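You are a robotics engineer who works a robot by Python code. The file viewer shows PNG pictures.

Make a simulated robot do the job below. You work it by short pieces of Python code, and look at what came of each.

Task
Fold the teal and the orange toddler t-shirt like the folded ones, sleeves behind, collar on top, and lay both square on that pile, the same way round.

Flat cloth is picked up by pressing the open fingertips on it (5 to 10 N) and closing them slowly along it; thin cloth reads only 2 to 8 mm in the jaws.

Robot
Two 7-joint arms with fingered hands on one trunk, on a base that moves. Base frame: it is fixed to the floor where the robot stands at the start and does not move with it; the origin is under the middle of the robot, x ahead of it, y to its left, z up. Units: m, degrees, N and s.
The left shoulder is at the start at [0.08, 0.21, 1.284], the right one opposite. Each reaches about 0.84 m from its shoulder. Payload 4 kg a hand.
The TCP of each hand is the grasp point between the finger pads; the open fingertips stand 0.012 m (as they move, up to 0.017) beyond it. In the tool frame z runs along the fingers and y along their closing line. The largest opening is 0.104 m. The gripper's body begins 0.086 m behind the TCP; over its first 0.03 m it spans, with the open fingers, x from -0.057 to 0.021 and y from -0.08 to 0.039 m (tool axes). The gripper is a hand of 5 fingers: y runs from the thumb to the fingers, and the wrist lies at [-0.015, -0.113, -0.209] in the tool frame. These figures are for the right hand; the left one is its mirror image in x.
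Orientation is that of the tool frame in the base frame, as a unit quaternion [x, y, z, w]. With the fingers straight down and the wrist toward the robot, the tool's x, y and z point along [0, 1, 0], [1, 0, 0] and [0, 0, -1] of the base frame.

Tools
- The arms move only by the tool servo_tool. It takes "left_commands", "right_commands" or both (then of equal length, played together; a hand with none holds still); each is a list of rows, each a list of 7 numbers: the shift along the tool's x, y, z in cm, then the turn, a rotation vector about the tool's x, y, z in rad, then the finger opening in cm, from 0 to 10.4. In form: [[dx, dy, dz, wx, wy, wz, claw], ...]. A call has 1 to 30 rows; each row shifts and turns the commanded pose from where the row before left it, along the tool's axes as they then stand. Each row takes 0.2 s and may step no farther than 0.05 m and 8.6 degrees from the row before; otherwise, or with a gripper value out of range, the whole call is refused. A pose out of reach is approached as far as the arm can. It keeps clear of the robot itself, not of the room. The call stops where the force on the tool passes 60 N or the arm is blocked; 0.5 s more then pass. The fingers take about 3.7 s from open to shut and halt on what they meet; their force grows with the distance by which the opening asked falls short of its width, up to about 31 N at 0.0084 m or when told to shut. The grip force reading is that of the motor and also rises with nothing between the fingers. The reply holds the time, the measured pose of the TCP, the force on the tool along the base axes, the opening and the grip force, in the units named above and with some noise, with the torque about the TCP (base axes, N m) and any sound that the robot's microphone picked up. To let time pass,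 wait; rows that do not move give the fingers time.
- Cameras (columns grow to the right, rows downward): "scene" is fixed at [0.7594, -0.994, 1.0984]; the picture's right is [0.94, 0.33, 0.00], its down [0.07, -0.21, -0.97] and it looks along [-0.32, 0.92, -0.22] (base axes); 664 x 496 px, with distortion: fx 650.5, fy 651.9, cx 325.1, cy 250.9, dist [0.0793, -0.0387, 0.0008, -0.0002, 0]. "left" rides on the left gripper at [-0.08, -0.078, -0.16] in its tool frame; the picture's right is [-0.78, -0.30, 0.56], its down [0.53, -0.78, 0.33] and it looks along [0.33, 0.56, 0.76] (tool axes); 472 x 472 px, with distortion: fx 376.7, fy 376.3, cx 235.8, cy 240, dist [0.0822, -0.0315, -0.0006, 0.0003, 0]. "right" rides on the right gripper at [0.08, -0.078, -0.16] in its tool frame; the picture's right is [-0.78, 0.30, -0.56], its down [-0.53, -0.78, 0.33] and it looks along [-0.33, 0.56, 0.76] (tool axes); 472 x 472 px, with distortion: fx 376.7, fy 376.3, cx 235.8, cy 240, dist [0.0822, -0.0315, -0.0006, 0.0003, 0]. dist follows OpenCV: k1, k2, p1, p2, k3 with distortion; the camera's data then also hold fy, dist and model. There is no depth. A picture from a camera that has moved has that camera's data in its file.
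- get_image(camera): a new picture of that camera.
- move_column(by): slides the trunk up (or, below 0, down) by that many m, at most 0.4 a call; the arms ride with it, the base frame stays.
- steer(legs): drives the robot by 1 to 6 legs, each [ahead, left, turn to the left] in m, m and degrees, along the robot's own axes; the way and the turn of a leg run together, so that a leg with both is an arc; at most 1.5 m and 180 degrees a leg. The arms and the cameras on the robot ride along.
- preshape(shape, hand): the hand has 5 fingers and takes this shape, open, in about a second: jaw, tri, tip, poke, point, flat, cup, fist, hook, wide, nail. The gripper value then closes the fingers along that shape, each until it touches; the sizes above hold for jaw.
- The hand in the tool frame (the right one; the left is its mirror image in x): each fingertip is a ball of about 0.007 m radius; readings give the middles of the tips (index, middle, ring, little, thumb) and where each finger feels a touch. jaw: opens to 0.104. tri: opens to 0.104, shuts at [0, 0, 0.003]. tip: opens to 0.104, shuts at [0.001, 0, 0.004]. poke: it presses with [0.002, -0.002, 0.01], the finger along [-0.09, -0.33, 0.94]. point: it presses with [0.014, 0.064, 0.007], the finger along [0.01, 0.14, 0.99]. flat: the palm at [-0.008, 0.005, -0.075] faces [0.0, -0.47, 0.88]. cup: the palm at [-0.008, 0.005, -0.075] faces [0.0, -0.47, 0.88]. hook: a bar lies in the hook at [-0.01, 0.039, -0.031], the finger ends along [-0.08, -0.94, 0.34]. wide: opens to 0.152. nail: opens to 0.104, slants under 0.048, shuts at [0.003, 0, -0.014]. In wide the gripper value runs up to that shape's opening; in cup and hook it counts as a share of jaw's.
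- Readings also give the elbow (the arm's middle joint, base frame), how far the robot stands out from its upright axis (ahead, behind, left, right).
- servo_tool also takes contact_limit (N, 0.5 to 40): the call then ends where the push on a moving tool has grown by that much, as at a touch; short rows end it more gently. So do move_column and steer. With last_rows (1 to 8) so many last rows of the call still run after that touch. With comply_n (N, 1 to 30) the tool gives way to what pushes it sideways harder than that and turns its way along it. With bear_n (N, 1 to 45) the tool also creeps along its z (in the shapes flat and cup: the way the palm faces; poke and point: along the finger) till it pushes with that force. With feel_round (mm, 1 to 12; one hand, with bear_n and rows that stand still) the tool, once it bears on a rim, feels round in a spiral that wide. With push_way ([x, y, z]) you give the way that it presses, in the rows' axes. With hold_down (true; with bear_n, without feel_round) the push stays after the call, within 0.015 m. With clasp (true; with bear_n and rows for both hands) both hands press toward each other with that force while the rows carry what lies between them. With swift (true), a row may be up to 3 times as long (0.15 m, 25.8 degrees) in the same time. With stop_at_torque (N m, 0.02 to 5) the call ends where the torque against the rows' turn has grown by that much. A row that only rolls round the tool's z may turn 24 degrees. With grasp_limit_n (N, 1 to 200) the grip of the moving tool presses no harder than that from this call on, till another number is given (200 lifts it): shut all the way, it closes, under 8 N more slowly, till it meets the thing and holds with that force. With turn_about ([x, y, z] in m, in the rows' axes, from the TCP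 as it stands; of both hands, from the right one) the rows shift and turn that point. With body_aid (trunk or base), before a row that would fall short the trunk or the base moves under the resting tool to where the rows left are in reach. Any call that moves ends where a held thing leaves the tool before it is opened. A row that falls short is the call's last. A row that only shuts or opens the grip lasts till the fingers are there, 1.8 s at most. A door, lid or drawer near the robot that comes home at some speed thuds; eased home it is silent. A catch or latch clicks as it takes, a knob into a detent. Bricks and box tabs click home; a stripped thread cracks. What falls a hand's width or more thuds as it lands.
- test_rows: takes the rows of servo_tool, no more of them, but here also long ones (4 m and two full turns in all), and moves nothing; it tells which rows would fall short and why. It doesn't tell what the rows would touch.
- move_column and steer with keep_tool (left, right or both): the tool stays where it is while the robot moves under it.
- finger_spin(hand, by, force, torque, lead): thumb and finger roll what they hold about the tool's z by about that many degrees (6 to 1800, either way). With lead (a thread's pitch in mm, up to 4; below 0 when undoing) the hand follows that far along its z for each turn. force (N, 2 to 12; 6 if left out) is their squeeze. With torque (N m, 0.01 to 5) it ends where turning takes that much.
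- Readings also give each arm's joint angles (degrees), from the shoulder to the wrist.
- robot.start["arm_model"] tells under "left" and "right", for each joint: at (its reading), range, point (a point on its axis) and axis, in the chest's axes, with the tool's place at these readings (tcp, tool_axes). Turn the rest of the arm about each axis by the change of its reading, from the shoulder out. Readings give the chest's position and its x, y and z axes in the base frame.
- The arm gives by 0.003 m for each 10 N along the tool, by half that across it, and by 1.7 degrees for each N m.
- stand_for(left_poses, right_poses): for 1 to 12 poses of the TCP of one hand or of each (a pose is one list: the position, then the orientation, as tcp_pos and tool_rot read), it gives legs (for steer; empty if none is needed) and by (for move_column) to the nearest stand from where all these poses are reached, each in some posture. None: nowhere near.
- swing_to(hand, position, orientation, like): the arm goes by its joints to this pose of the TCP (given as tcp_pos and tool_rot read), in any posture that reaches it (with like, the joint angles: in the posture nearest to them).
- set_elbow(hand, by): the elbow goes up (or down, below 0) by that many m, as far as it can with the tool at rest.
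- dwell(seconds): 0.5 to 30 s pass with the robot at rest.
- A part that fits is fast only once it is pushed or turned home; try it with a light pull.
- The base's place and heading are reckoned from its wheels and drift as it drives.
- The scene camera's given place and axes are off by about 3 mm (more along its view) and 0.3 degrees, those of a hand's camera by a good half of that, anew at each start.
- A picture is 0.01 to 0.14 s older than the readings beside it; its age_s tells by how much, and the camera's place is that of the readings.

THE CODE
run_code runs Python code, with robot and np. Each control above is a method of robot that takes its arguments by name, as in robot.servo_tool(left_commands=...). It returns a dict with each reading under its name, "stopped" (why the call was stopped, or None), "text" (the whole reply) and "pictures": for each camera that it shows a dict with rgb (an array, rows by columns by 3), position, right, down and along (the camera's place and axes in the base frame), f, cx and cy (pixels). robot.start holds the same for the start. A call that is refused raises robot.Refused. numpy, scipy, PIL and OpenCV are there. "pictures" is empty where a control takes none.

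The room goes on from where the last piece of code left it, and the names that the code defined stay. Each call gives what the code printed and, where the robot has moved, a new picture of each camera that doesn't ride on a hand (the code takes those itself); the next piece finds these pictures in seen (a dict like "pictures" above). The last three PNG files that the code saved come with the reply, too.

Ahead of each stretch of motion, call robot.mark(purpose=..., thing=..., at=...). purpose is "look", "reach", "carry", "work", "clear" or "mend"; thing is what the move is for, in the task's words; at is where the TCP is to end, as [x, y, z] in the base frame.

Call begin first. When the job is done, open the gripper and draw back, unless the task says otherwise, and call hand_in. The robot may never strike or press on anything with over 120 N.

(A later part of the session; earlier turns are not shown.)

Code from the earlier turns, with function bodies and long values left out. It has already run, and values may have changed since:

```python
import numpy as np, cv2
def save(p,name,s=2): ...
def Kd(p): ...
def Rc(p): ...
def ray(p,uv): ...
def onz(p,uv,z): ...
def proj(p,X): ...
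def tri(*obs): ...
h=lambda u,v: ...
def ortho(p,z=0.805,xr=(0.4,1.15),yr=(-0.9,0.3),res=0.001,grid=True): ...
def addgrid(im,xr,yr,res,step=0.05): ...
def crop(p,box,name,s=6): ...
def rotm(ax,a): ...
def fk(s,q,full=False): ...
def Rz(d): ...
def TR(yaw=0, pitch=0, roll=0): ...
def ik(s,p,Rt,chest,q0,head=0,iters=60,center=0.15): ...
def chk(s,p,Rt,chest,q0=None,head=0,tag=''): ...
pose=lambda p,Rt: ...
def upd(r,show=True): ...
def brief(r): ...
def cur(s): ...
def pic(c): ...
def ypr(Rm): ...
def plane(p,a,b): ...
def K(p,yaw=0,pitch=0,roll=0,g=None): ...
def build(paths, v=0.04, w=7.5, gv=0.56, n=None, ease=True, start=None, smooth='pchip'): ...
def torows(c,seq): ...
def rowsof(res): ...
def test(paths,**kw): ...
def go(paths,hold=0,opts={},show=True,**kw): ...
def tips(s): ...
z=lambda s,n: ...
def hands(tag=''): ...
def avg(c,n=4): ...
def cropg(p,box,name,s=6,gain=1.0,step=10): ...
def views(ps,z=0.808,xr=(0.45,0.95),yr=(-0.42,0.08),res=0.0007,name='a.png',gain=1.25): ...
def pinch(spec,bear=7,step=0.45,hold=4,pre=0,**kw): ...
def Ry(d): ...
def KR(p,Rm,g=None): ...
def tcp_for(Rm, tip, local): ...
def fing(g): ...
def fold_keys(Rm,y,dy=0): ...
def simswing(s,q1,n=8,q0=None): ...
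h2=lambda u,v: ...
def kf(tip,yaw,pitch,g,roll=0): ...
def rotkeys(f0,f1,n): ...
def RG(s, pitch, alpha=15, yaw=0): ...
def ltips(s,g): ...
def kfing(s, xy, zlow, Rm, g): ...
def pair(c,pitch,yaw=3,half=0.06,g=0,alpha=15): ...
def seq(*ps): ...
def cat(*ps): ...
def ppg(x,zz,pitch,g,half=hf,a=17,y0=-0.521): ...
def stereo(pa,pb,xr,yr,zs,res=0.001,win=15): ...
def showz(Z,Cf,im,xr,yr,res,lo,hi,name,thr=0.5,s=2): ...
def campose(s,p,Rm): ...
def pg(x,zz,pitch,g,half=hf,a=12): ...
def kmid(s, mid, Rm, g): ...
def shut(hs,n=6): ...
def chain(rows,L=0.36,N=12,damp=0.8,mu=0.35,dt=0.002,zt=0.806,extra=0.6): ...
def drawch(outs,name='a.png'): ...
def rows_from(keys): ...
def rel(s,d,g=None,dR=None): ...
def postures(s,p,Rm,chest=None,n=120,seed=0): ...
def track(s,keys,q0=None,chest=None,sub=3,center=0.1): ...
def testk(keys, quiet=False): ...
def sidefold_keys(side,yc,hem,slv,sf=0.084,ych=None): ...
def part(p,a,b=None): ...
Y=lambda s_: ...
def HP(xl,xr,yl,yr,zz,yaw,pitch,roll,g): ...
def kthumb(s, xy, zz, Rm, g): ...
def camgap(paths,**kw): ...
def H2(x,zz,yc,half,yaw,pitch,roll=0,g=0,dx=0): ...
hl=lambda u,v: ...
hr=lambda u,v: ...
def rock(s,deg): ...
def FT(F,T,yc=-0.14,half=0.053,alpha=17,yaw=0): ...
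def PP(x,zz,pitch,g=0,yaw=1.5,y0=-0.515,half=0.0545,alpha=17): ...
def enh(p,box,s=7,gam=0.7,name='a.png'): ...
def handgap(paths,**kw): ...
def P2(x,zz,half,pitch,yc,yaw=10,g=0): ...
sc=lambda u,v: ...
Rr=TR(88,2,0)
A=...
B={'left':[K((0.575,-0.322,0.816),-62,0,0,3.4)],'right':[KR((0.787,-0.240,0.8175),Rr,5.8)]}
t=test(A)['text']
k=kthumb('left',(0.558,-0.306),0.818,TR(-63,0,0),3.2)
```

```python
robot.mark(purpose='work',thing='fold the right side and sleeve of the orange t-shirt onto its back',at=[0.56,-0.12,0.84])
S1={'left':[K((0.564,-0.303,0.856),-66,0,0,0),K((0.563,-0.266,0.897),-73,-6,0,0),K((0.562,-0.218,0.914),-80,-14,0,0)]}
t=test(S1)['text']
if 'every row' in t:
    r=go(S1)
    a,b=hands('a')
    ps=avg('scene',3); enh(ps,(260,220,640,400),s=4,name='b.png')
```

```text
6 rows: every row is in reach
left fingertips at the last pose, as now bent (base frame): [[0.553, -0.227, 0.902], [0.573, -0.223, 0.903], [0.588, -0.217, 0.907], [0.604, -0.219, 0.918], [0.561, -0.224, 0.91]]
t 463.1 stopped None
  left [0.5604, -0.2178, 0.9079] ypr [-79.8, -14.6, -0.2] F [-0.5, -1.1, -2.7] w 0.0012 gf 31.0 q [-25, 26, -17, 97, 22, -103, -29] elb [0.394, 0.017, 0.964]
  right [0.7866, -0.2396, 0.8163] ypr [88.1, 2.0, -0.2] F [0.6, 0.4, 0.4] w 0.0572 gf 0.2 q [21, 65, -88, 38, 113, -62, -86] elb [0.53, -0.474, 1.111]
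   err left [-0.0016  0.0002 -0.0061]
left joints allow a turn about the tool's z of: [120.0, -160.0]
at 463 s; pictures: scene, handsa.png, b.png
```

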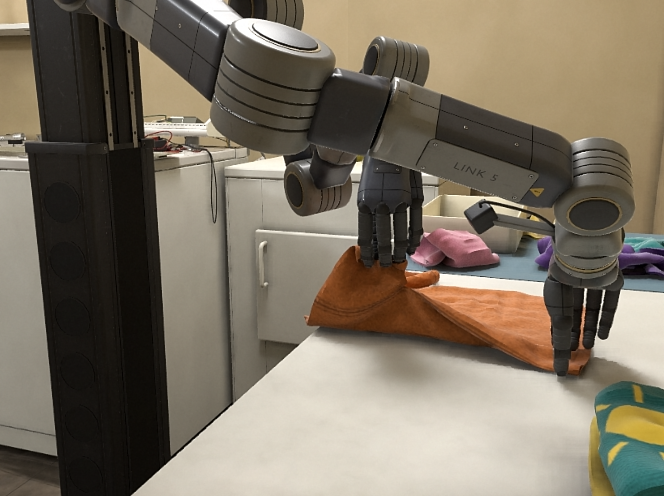

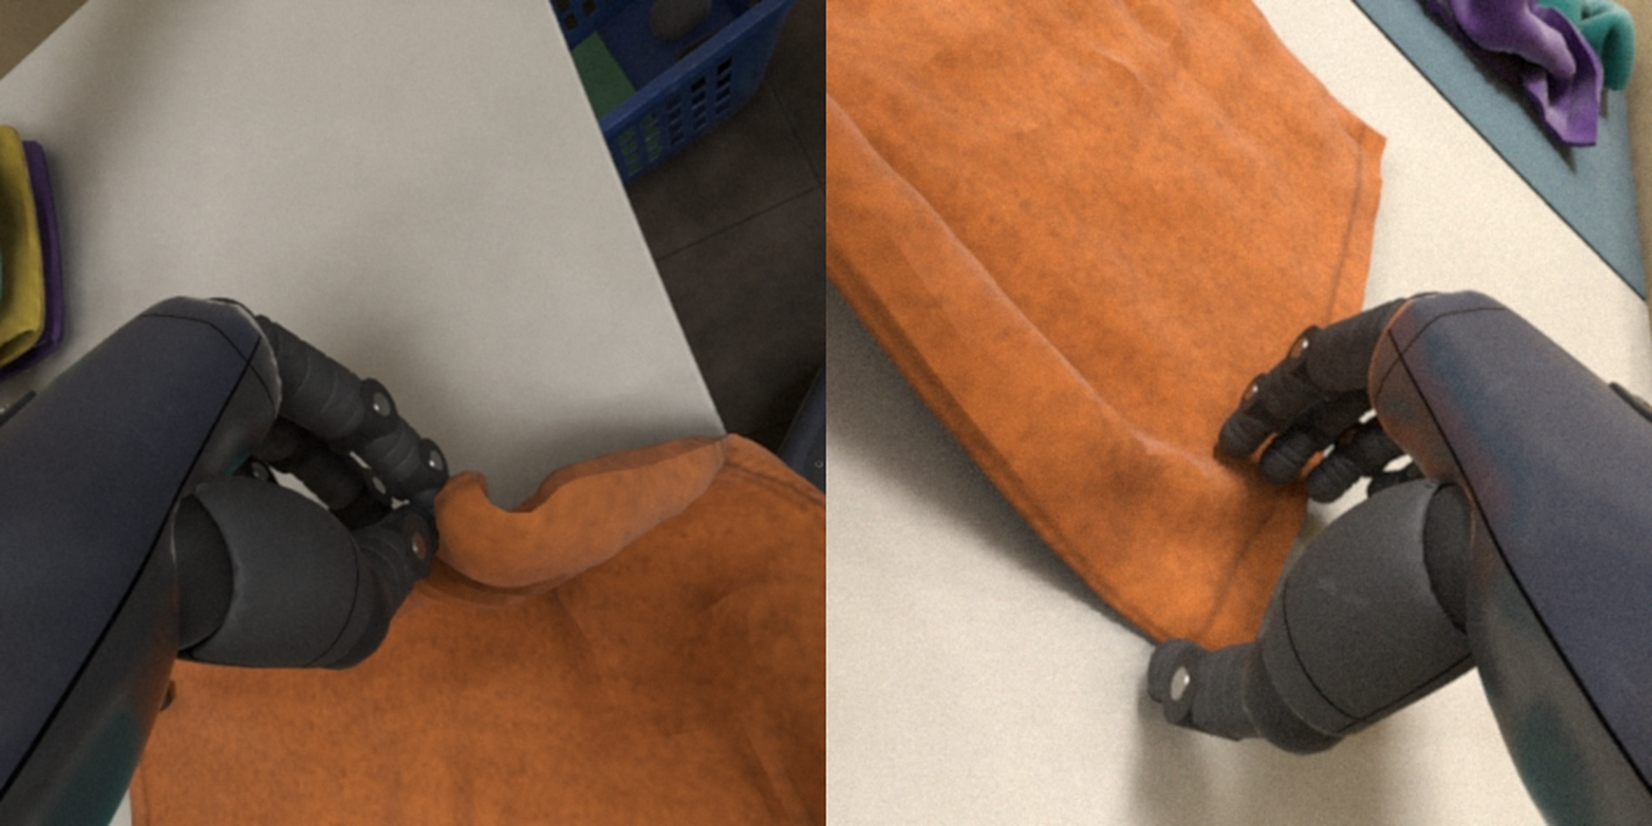

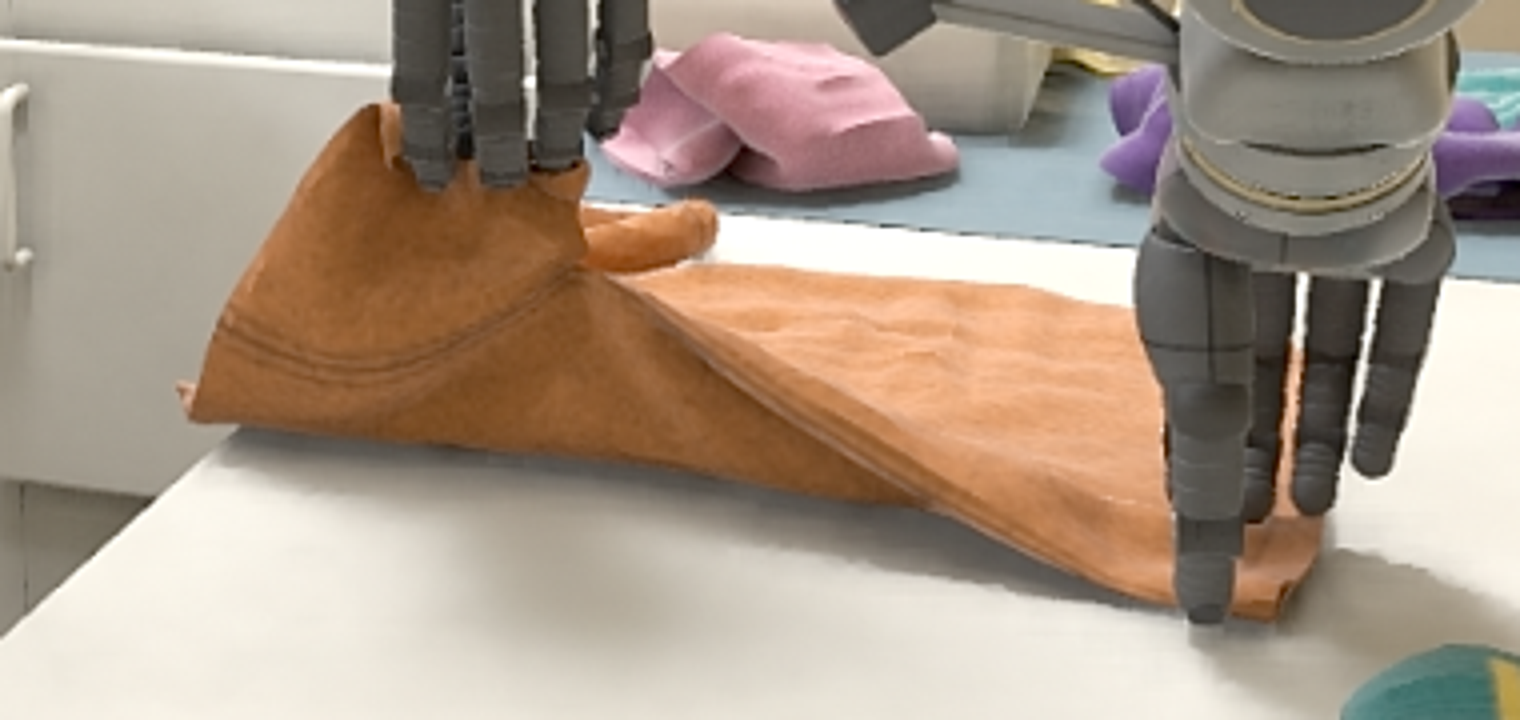

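```python
sc=lambda u,v:(260+(u+0.5)/4-0.5,220+(v+0.5)/4-0.5)
E=np.array([sc(*p) for p in [(590,278),(660,335),(740,395),(830,455),(930,512),(1020,560),(1100,590),(1170,607),(1240,615)]])
def oncurve(pA,uv,pB,E):
    o,v=ray(pA,uv); ts=np.linspace(0.08,0.5,900); X=o+ts[:,None]*v; q=proj(pB,X)
    Ef=np.vstack([np.linspace(E[i],E[i+1],30) for i in range(len(E)-1)])
    d=np.linalg.norm(q[:,None]-Ef[None],axis=2).min(1); i=d.argmin(); return X[i].round(4),d[i].round(2)
for uv in [(828,282),(900,365),(980,470),(1050,555),(1110,608),(1155,638)]:
    print(uv,oncurve(b,hr(*uv),ps,E))
print(tips('right'))
```

```text
(828, 282) (array([ 0.672 , -0.2379,  0.8307]), np.float64(0.14))
(900, 365) (array([ 0.6913, -0.2428,  0.8231]), np.float64(0.18))
(980, 470) (array([ 0.7179, -0.2529,  0.815 ]), np.float64(0.12))
(1050, 555) (array([ 0.7436, -0.2618,  0.8088]), np.float64(0.21))
(1110, 608) (array([ 0.7645, -0.2667,  0.8069]), np.float64(0.08))
(1155, 638) (array([ 0.7797, -0.2687,  0.8067]), np.float64(0.18))
[[ 0.7815 -0.2032  0.8143]
 [ 0.7994 -0.2042  0.8133]
 [ 0.8156 -0.2035  0.8174]
 [ 0.8303 -0.2025  0.8299]
 [ 0.785  -0.2761  0.8122]]
at 463 s; pictures: none, as the robot has not moved
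```

```python
S2={'left':[K((0.562,-0.172,0.900),-84,-23,0,0),K((0.563,-0.135,0.872),-86,-31,0,0),K((0.563,-0.122,0.852),-87,-34,0,0)]}
t=test(S2)['text']
if 'every row' in t:
    r=go(S2)
    a,b=hands('a')
    ps=avg('scene',3); enh(ps,(260,220,640,400),s=4,name='b.png')
```

```text
5 rows: every row is in reach
left fingertips at the last pose, as now bent (base frame): [[0.554, -0.128, 0.844], [0.575, -0.126, 0.845], [0.591, -0.123, 0.851], [0.606, -0.13, 0.86], [0.564, -0.129, 0.852]]
t 464.5 stopped None
  left [0.5633, -0.1215, 0.8517] ypr [-87.2, -34.2, 0.1] F [-1.4, 0.2, -0.6] w 0.0012 gf 30.0 q [-18, 22, -23, 93, 11, -110, -44] elb [0.38, 0.041, 0.956]
  right [0.7865, -0.2395, 0.8163] ypr [88.1, 2.0, -0.2] F [0.7, 0.2, 0.4] w 0.0572 gf 0.3 q [21, 65, -88, 38, 113, -62, -86] elb [0.53, -0.474, 1.111]
   err left [ 0.0003  0.0005 -0.0003]
left joints allow a turn about the tool's z of: [120.0, -210.0]
at 465 s; pictures: scene, handsa.png, b.png
```

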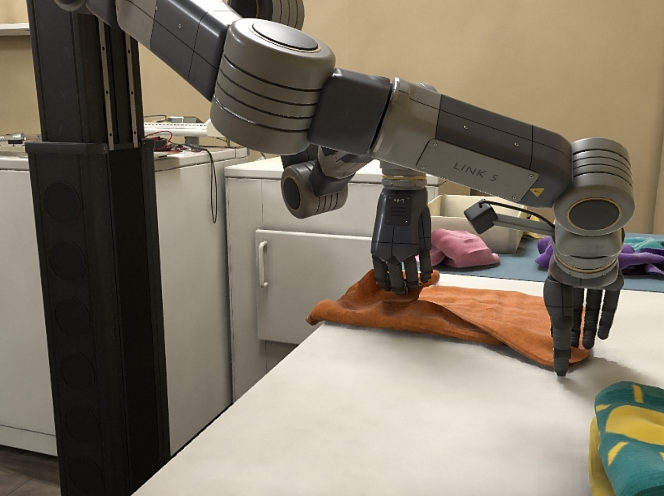

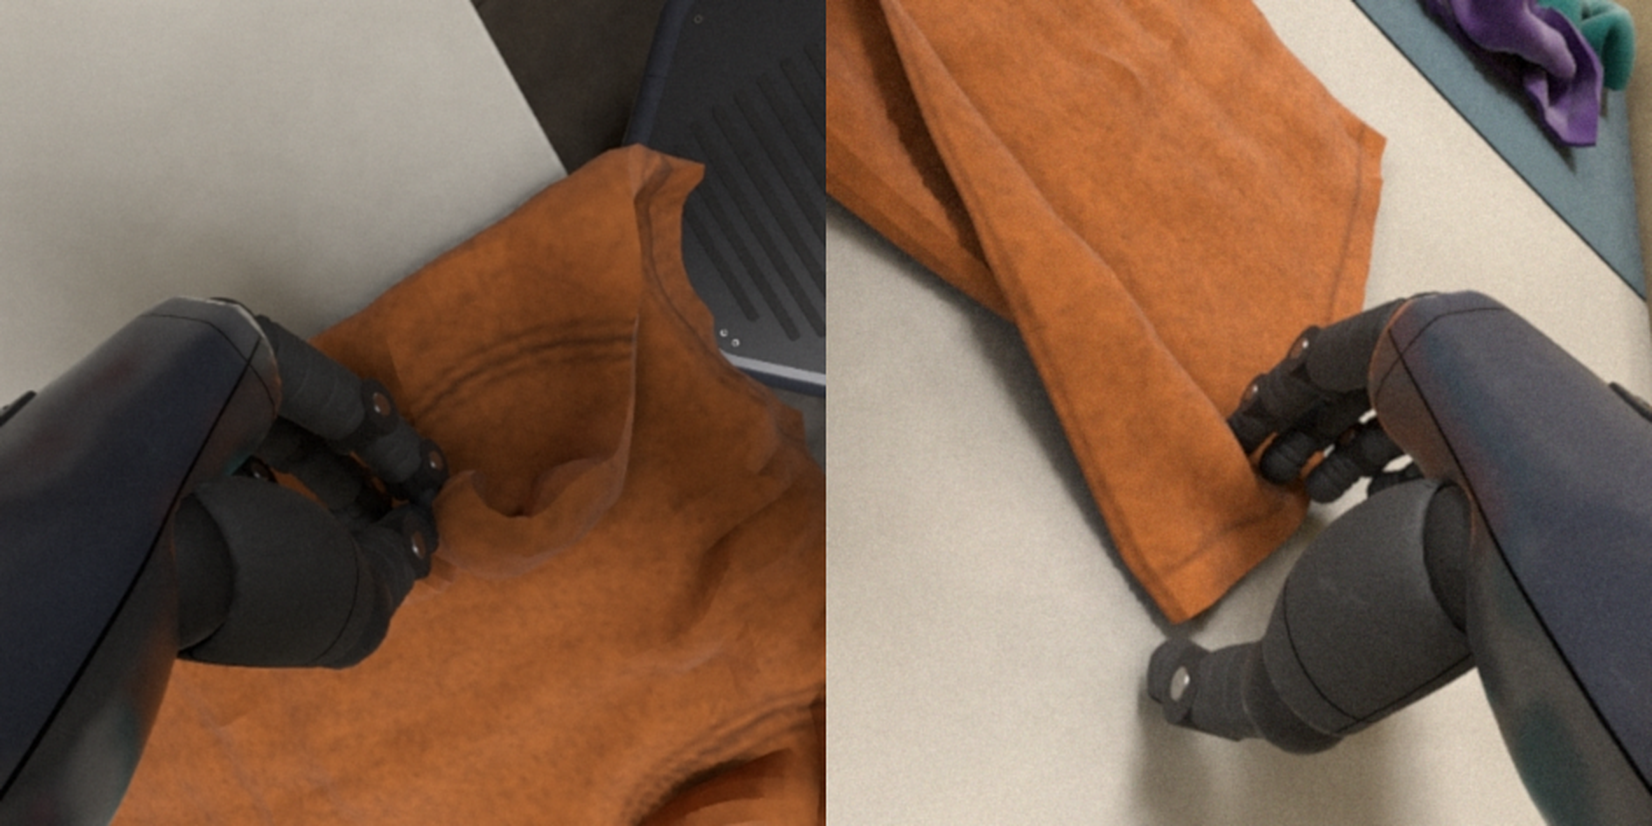

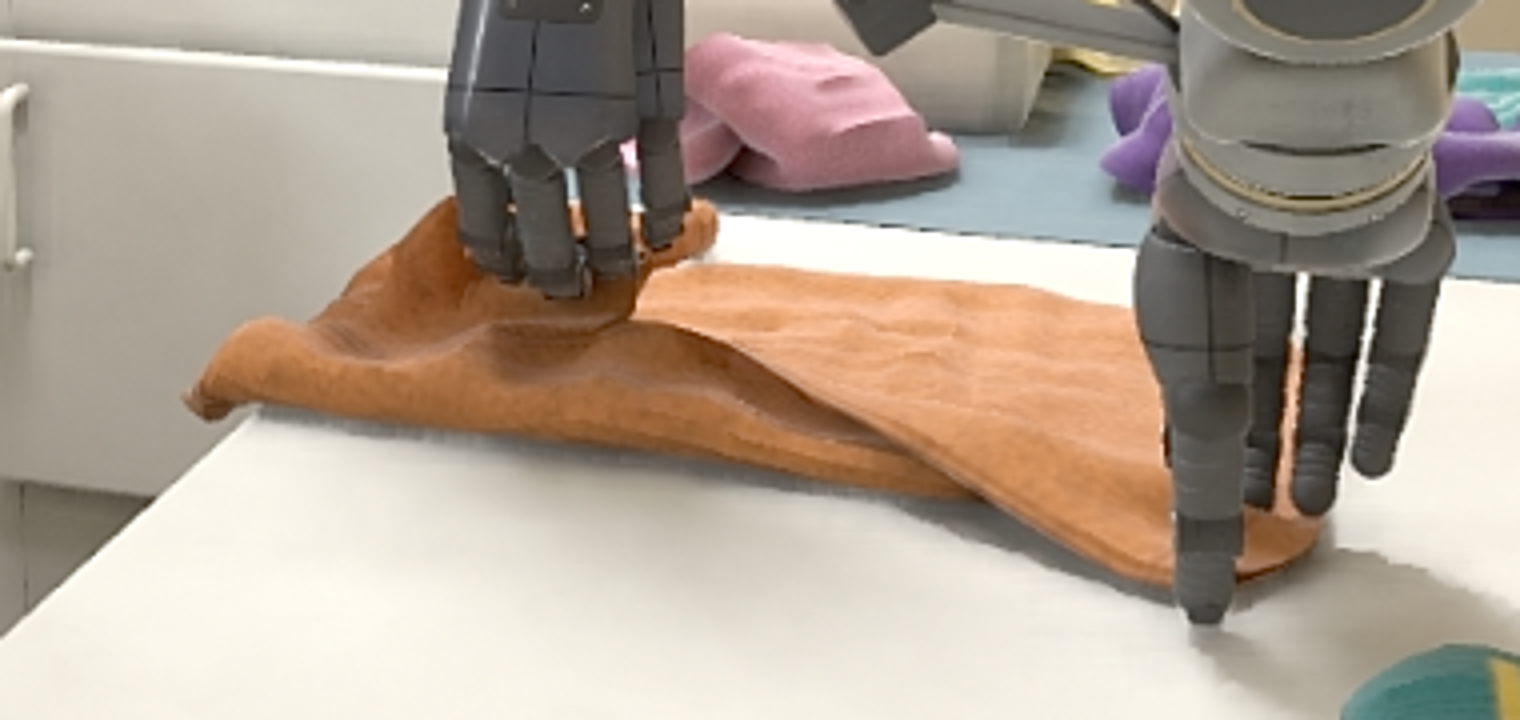

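```python
b=avg('right',3); a=avg('left',3)
E=np.array([sc(*p) for p in [(650,320),(720,342),(800,385),(880,435),(980,497),(1050,540),(1110,572),(1170,590),(1240,585),(1280,572),(1320,535)]])
for uv in [(885,10),(925,130),(980,250),(1015,320),(1060,420),(1100,510),(1130,570),(1180,622),(1240,580),(1300,528)]:
    print(uv,oncurve(b,hr(*uv),ps,E))
views([a,b],z=0.814,xr=(0.42,0.87),yr=(-0.32,0.10),res=0.0006,name='a.png',gain=1.3)
```

```text
(885, 10) (array([ 0.6416, -0.1606,  0.8302]), np.float64(0.16))
(925, 130) (array([ 0.6652, -0.1854,  0.8291]), np.float64(0.27))
(980, 250) (array([ 0.6902, -0.2026,  0.8225]), np.float64(0.45))
(1015, 320) (array([ 0.7063, -0.212 ,  0.8175]), np.float64(0.08))
(1060, 420) (array([ 0.7296, -0.2282,  0.8117]), np.float64(0.19))
(1100, 510) (array([ 0.7513, -0.2438,  0.807 ]), np.float64(0.18))
(1130, 570) (array([ 0.7657, -0.2553,  0.8075]), np.float64(0.18))
(1180, 622) (array([ 0.783 , -0.2634,  0.8115]), np.float64(0.13))
(1240, 580) (array([ 0.7989, -0.2435,  0.8095]), np.float64(0.04))
(1300, 528) (array([ 0.8125, -0.22  ,  0.8145]), np.float64(0.25))
at 465 s; pictures: a.png
```

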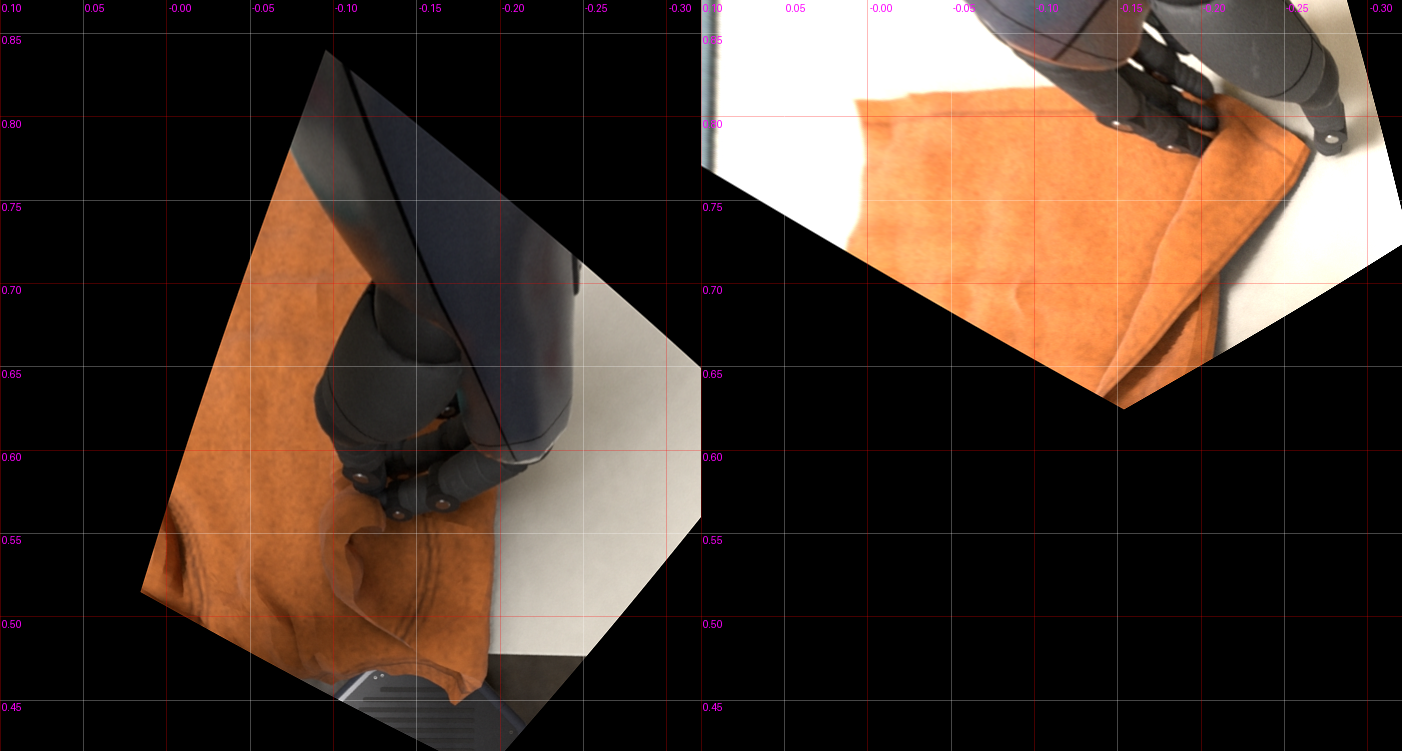

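```python
def kth(s,P,Rm,g):
    T=ltips(s,g)@Rm.T; return KR(np.array(P)-T[4],Rm,g)
Rp=TR(88,22,0)
H1={'right':[kth('right',(0.784,-0.277,0.811),TR(88,14,0),5.6),kth('right',(0.784,-0.277,0.8095),Rp,4.6),kth('right',(0.784,-0.274,0.8085),Rp,2.8)]}
t=test(H1)['text']
if 'every row' in t:
    r=go(H1)
    print(tips('right'))
    b=avg('right',3); enh(b,(120,200,340,440),s=4,gam=0.6,name='a.png')
    ps=avg('scene',3); enh(ps,(480,300,620,400),s=8,name='b.png')
```

```text
9 rows: every row is in reach
right fingertips at the last pose, as now bent (base frame): [[0.78, -0.221, 0.829], [0.797, -0.222, 0.829], [0.814, -0.223, 0.833], [0.829, -0.226, 0.845], [0.784, -0.289, 0.802]]
t 467.0 stopped None
  left [0.5631, -0.1221, 0.8521] ypr [-87.2, -34.1, 0.3] F [-1.3, 0.3, -0.8] w 0.0012 gf 31.5 q [-18, 22, -23, 93, 11, -110, -44] elb [0.38, 0.04, 0.956]
  right [0.7844, -0.2559, 0.8194] ypr [88.1, 22.0, 0.0] F [0.3, 0.9, 1.8] w 0.0289 gf 0.2 q [22, 58, -74, 24, 124, -75, -107] elb [0.511, -0.471, 1.079]
   err right [-0.0002 -0.0002  0.0003]
right joints allow a turn about the tool's z of: [50.0, -10.0]
[[ 0.7793 -0.2346  0.824 ]
 [ 0.7962 -0.2355  0.8234]
 [ 0.8125 -0.2362  0.8273]
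 [ 0.8271 -0.2399  0.839 ]
 [ 0.7837 -0.2733  0.8101]]
at 467 s; pictures: scene, a.png, b.png
```

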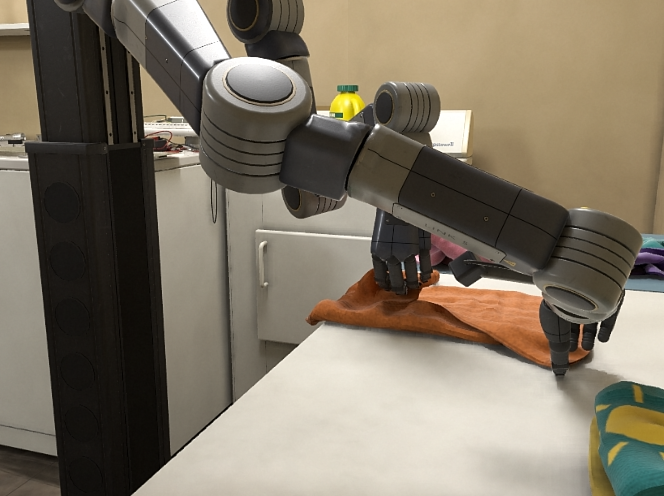

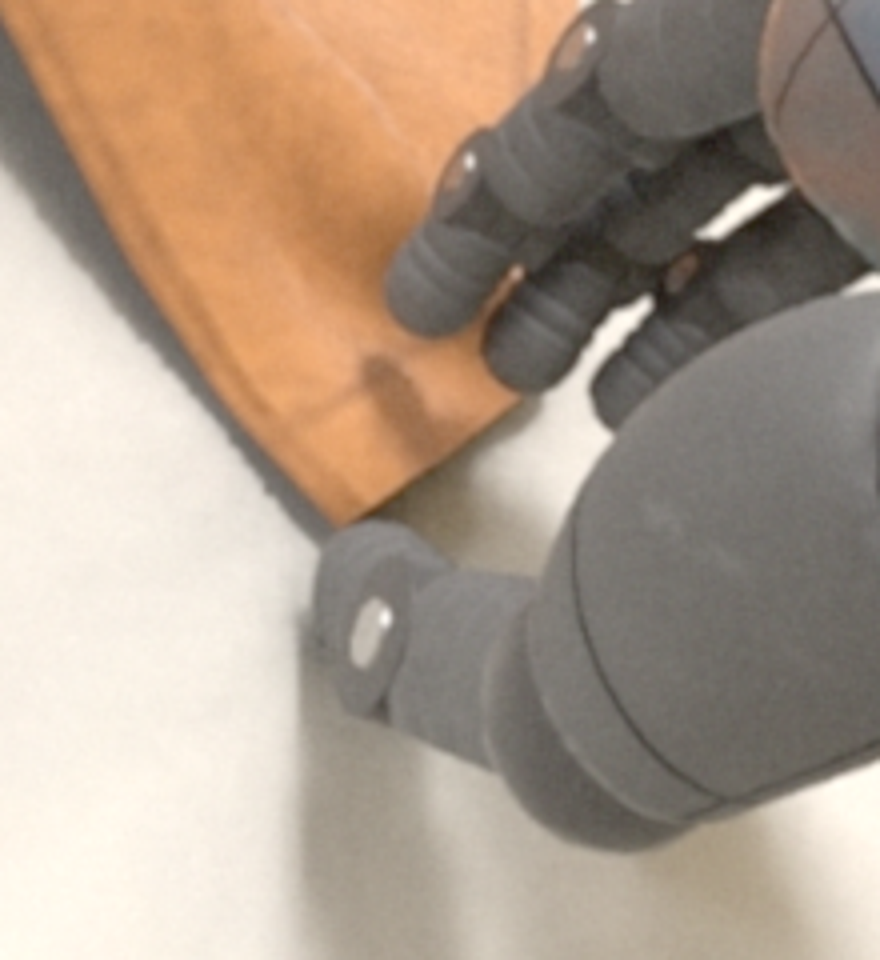

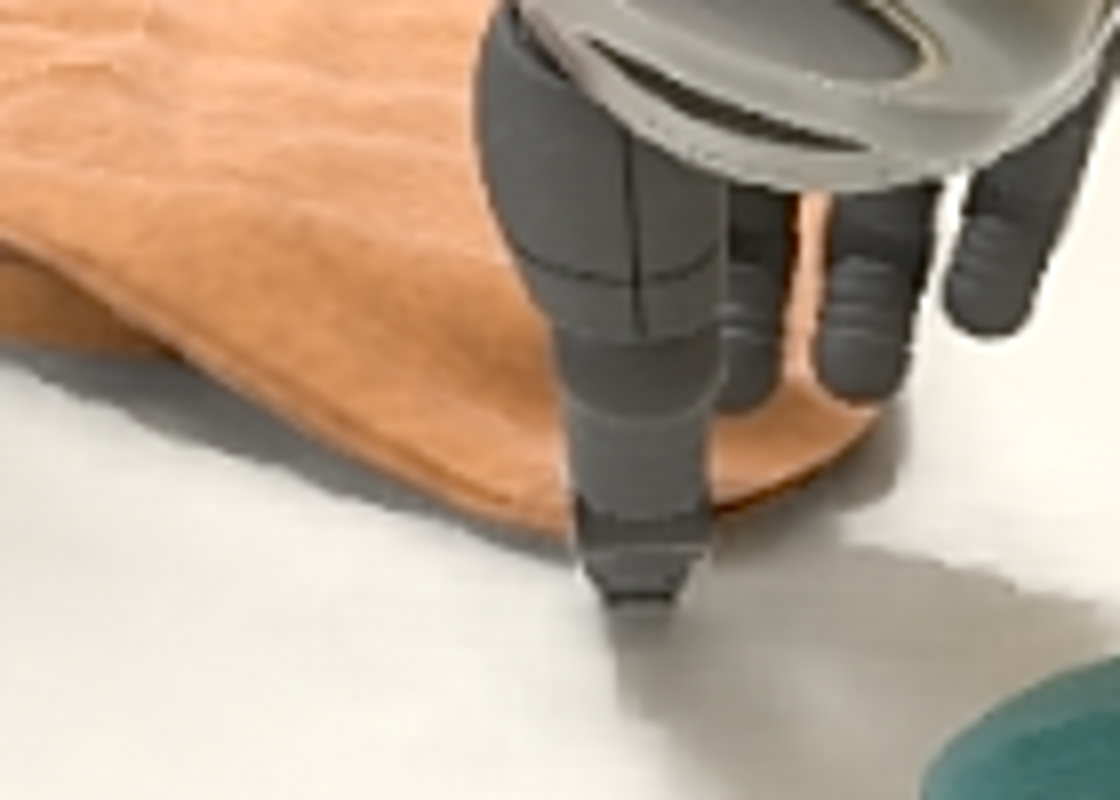

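```python
o0=np.array([0.7865,-0.2395,0.8163])+TR(88.1,2,-0.2)@np.array([0.08,-0.078,-0.16]); v0=np.array([0.783,-0.2634,0.8115])-o0; v0/=np.linalg.norm(v0)
o1,v1=ray(b,(204.6,331.4)); v1=v1/np.linalg.norm(v1)
A_=np.zeros((3,3)); b_=np.zeros(3)
for o,v in((o0,v0),(o1,v1)):
    M=np.eye(3)-np.outer(v,v); A_+=M; b_+=M@o
X=np.linalg.solve(A_,b_); print(X,np.linalg.norm(np.cross(X-o1,v1)))
for zz in(0.804,0.808,0.812): print(onz(b,(204.6,331.4),zz).round(4),(o0+v0*(zz-o0[2])/v0[2]).round(4))
```

```text
[ 0.78400342 -0.26096526  0.80485028] 0.0020800013541938892
[ 0.7822 -0.2605  0.804 ] [ 0.7867 -0.2608  0.804 ]
[ 0.7797 -0.2642  0.808 ] [ 0.7847 -0.2622  0.808 ]
[ 0.7773 -0.2679  0.812 ] [ 0.7828 -0.2636  0.812 ]
at 467 s; pictures: none, as the robot has not moved
```

```python
S3={'left':[K((0.563,-0.123,0.853),-87,-10,0,0),K((0.563,-0.126,0.848),-87,12,0,0),K((0.563,-0.129,0.836),-87,32,0,0)],
    'right':[K((0.778,-0.275,0.850),86,18,0,3.0),K((0.72,-0.34,0.885),80,14,0,3.2),K((0.63,-0.38,0.90),72,12,0,3.2)]}
t=test(S3)['text']; handgap(S3)
if 'every row' in t:
    r=go(S3)
    a,b=hands('a')
    ps=avg('scene',3); enh(ps,(260,220,640,400),s=4,name='b.png')
    views([a,b],z=0.814,xr=(0.42,0.87),yr=(-0.32,0.10),res=0.0006,name='a.png',gain=1.3)
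```

```text
11 rows: every row is in reach
left fingertips at the last pose, as now bent (base frame): [[0.555, -0.139, 0.838], [0.576, -0.137, 0.837], [0.591, -0.13, 0.838], [0.605, -0.124, 0.848], [0.563, -0.133, 0.842]]
right fingertips at the last pose, as now bent (base frame): [[0.631, -0.358, 0.9], [0.647, -0.363, 0.9], [0.663, -0.368, 0.904], [0.678, -0.374, 0.917], [0.624, -0.398, 0.894]]
hand gap [0.157 0.158 0.161 0.164 0.168 0.172 0.179 0.185 0.193 0.201 0.206]
t 469.7 stopped None
  left [0.5635, -0.1288, 0.8357] ypr [-86.9, 31.6, -0.2] F [-0.8, -1.5, 0.2] w 0.0011 gf 31.1 q [4, 0, -1, 89, 69, -90, -91] elb [0.266, 0.061, 0.941]
  right [0.6302, -0.3795, 0.9] ypr [72.0, 12.0, 0.1] F [0.3, -0.8, 0.9] w 0.0316 gf 0.1 q [80, 61, -97, 92, 107, -63, -71] elb [0.309, -0.621, 1.098]
   err left [ 0.0005  0.0002 -0.0003]
   err right [0.0002 0.0005 0.    ]
left joints allow a turn about the tool's z of: [150.0, -220.0]
right joints allow a turn about the tool's z of: [140.0, -140.0]
at 470 s; pictures: scene, handsa.png, b.png, a.png
```

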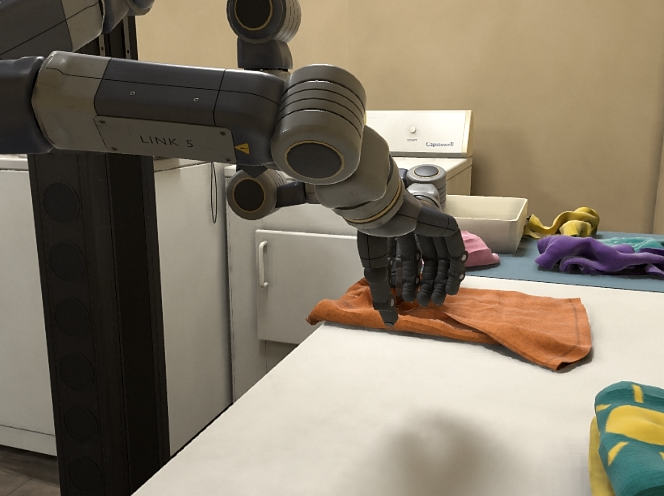

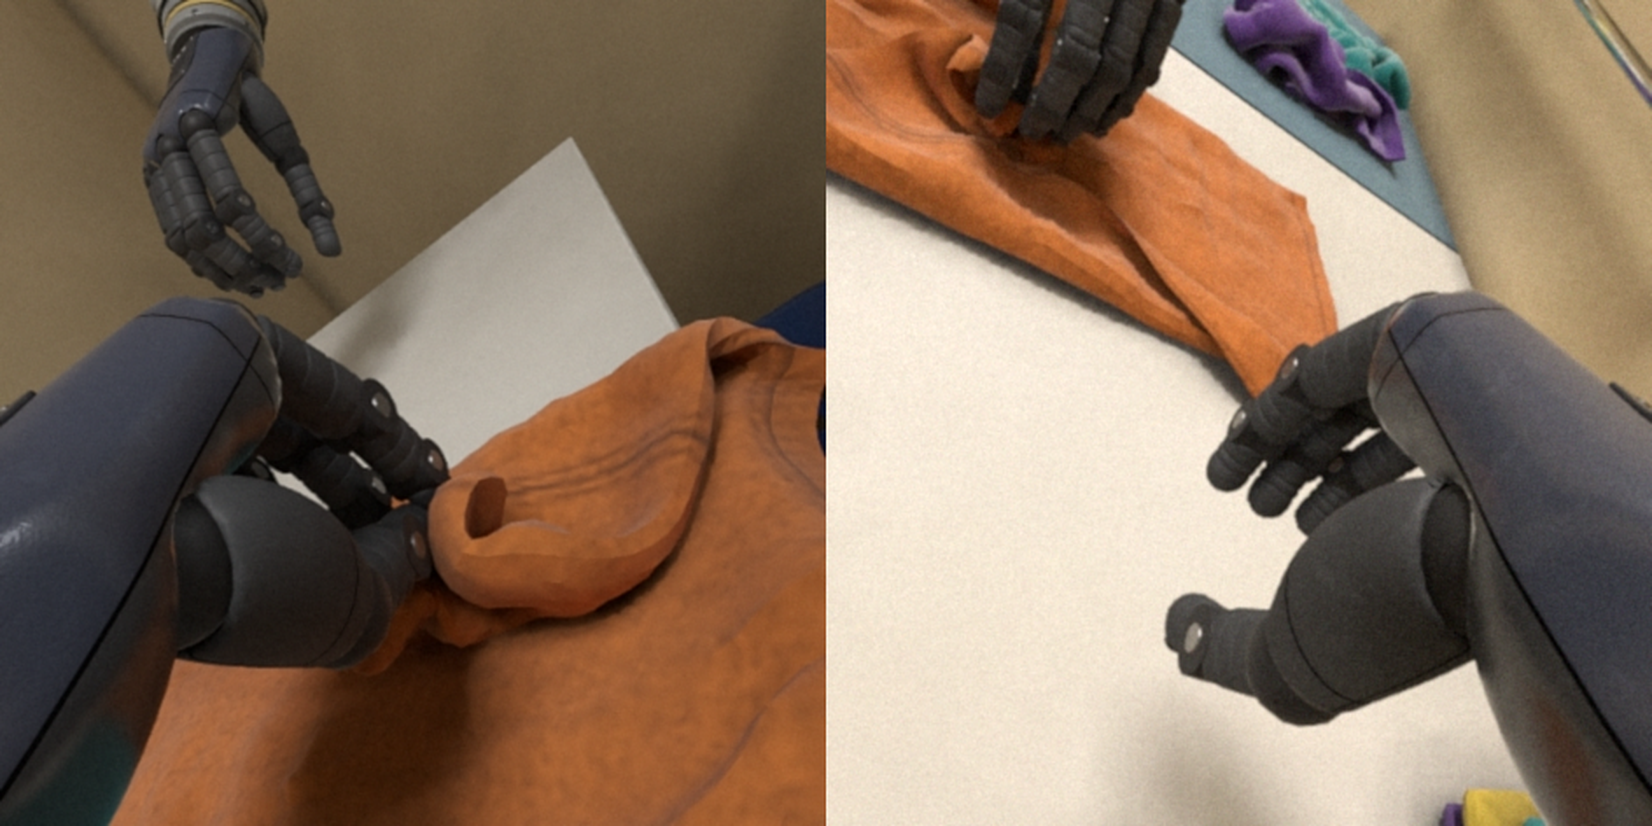

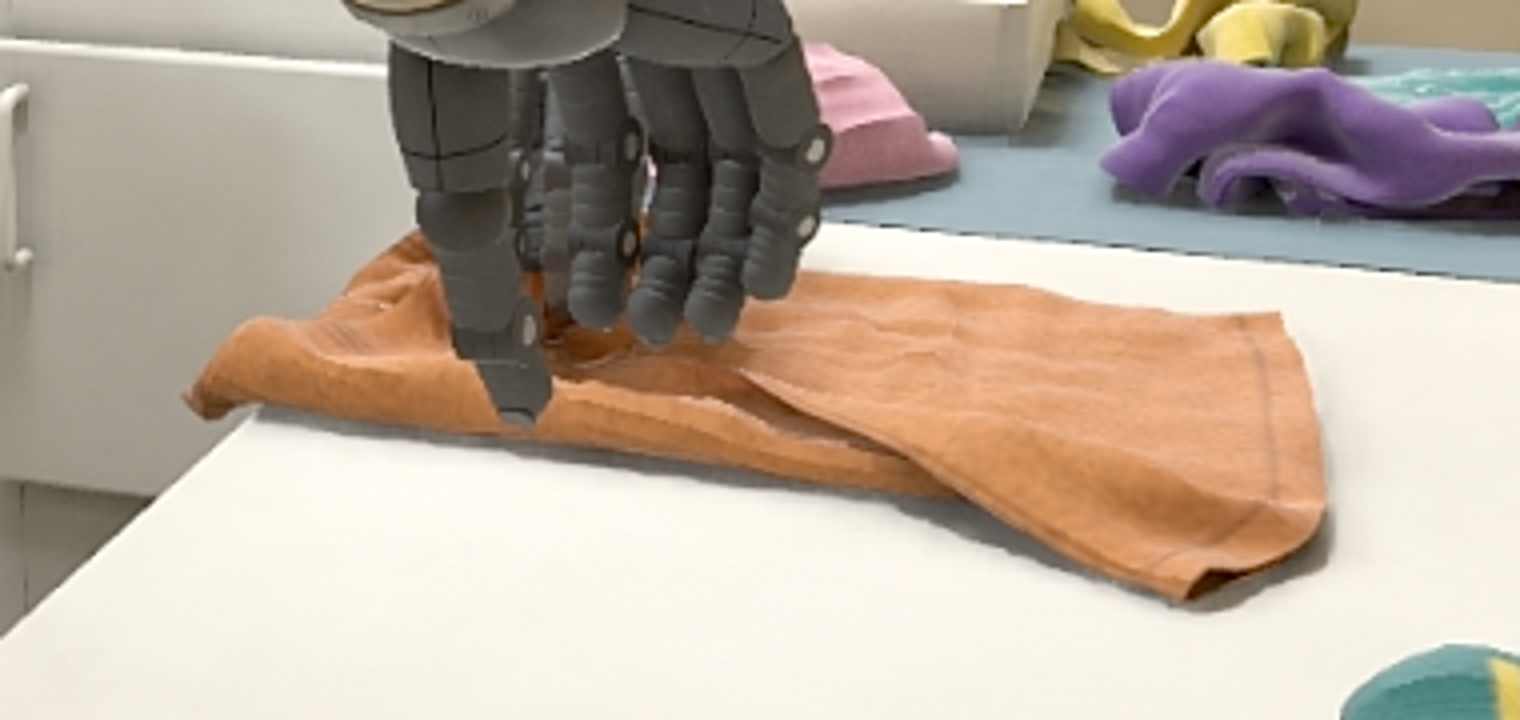

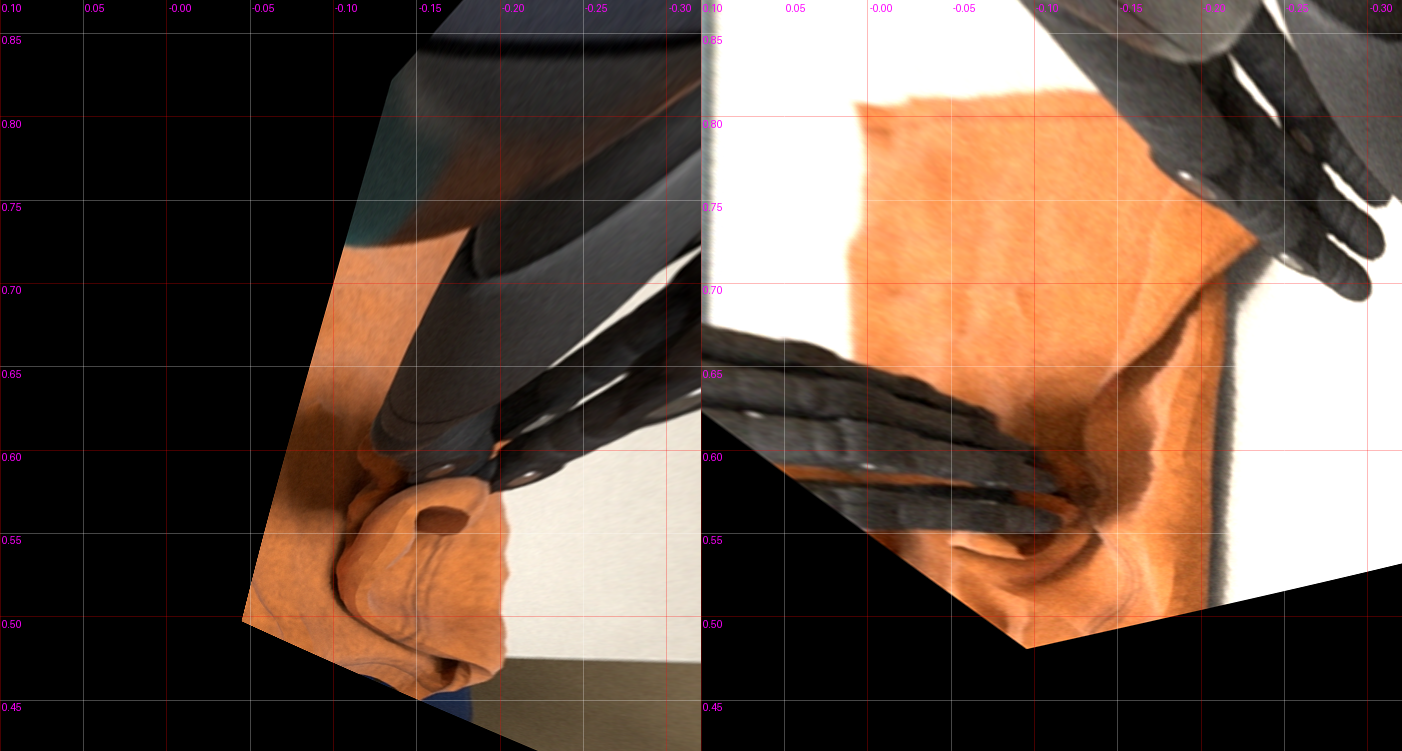

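```python
S4={'left':[K((0.563,-0.112,0.832),-87,34,0,0),K((0.563,-0.101,0.829),-87,30,0,1.5),K((0.563,-0.088,0.830),-87,20,0,2.8),K((0.566,-0.086,0.862),-86,12,0,3.2)]}
r=go(S4)
a,b=hands('a')
ps=avg('scene',3); enh(ps,(260,220,640,400),s=4,name='b.png')
views([a,b],z=0.814,xr=(0.42,0.87),yr=(-0.32,0.10),res=0.0006,name='a.png',gain=1.3)
```

```text
t 471.9 stopped None
  left [0.5654, -0.0868, 0.8626] ypr [-86.0, 12.1, 0.0] F [-0.1, -2.3, -2.1] w 0.0314 gf 0.1 q [3, 4, -2, 103, 50, -99, -76] elb [0.286, 0.063, 0.94]
  right [0.6301, -0.3797, 0.9002] ypr [72.0, 12.0, 0.1] F [0.2, -0.8, 0.3] w 0.0316 gf 0.0 q [80, 61, -97, 92, 107, -63, -71] elb [0.309, -0.621, 1.098]
   err left [-0.0006 -0.0008  0.0006]
left joints allow a turn about the tool's z of: [170.0, -140.0]
at 472 s; pictures: scene, handsa.png, b.png, a.png
```

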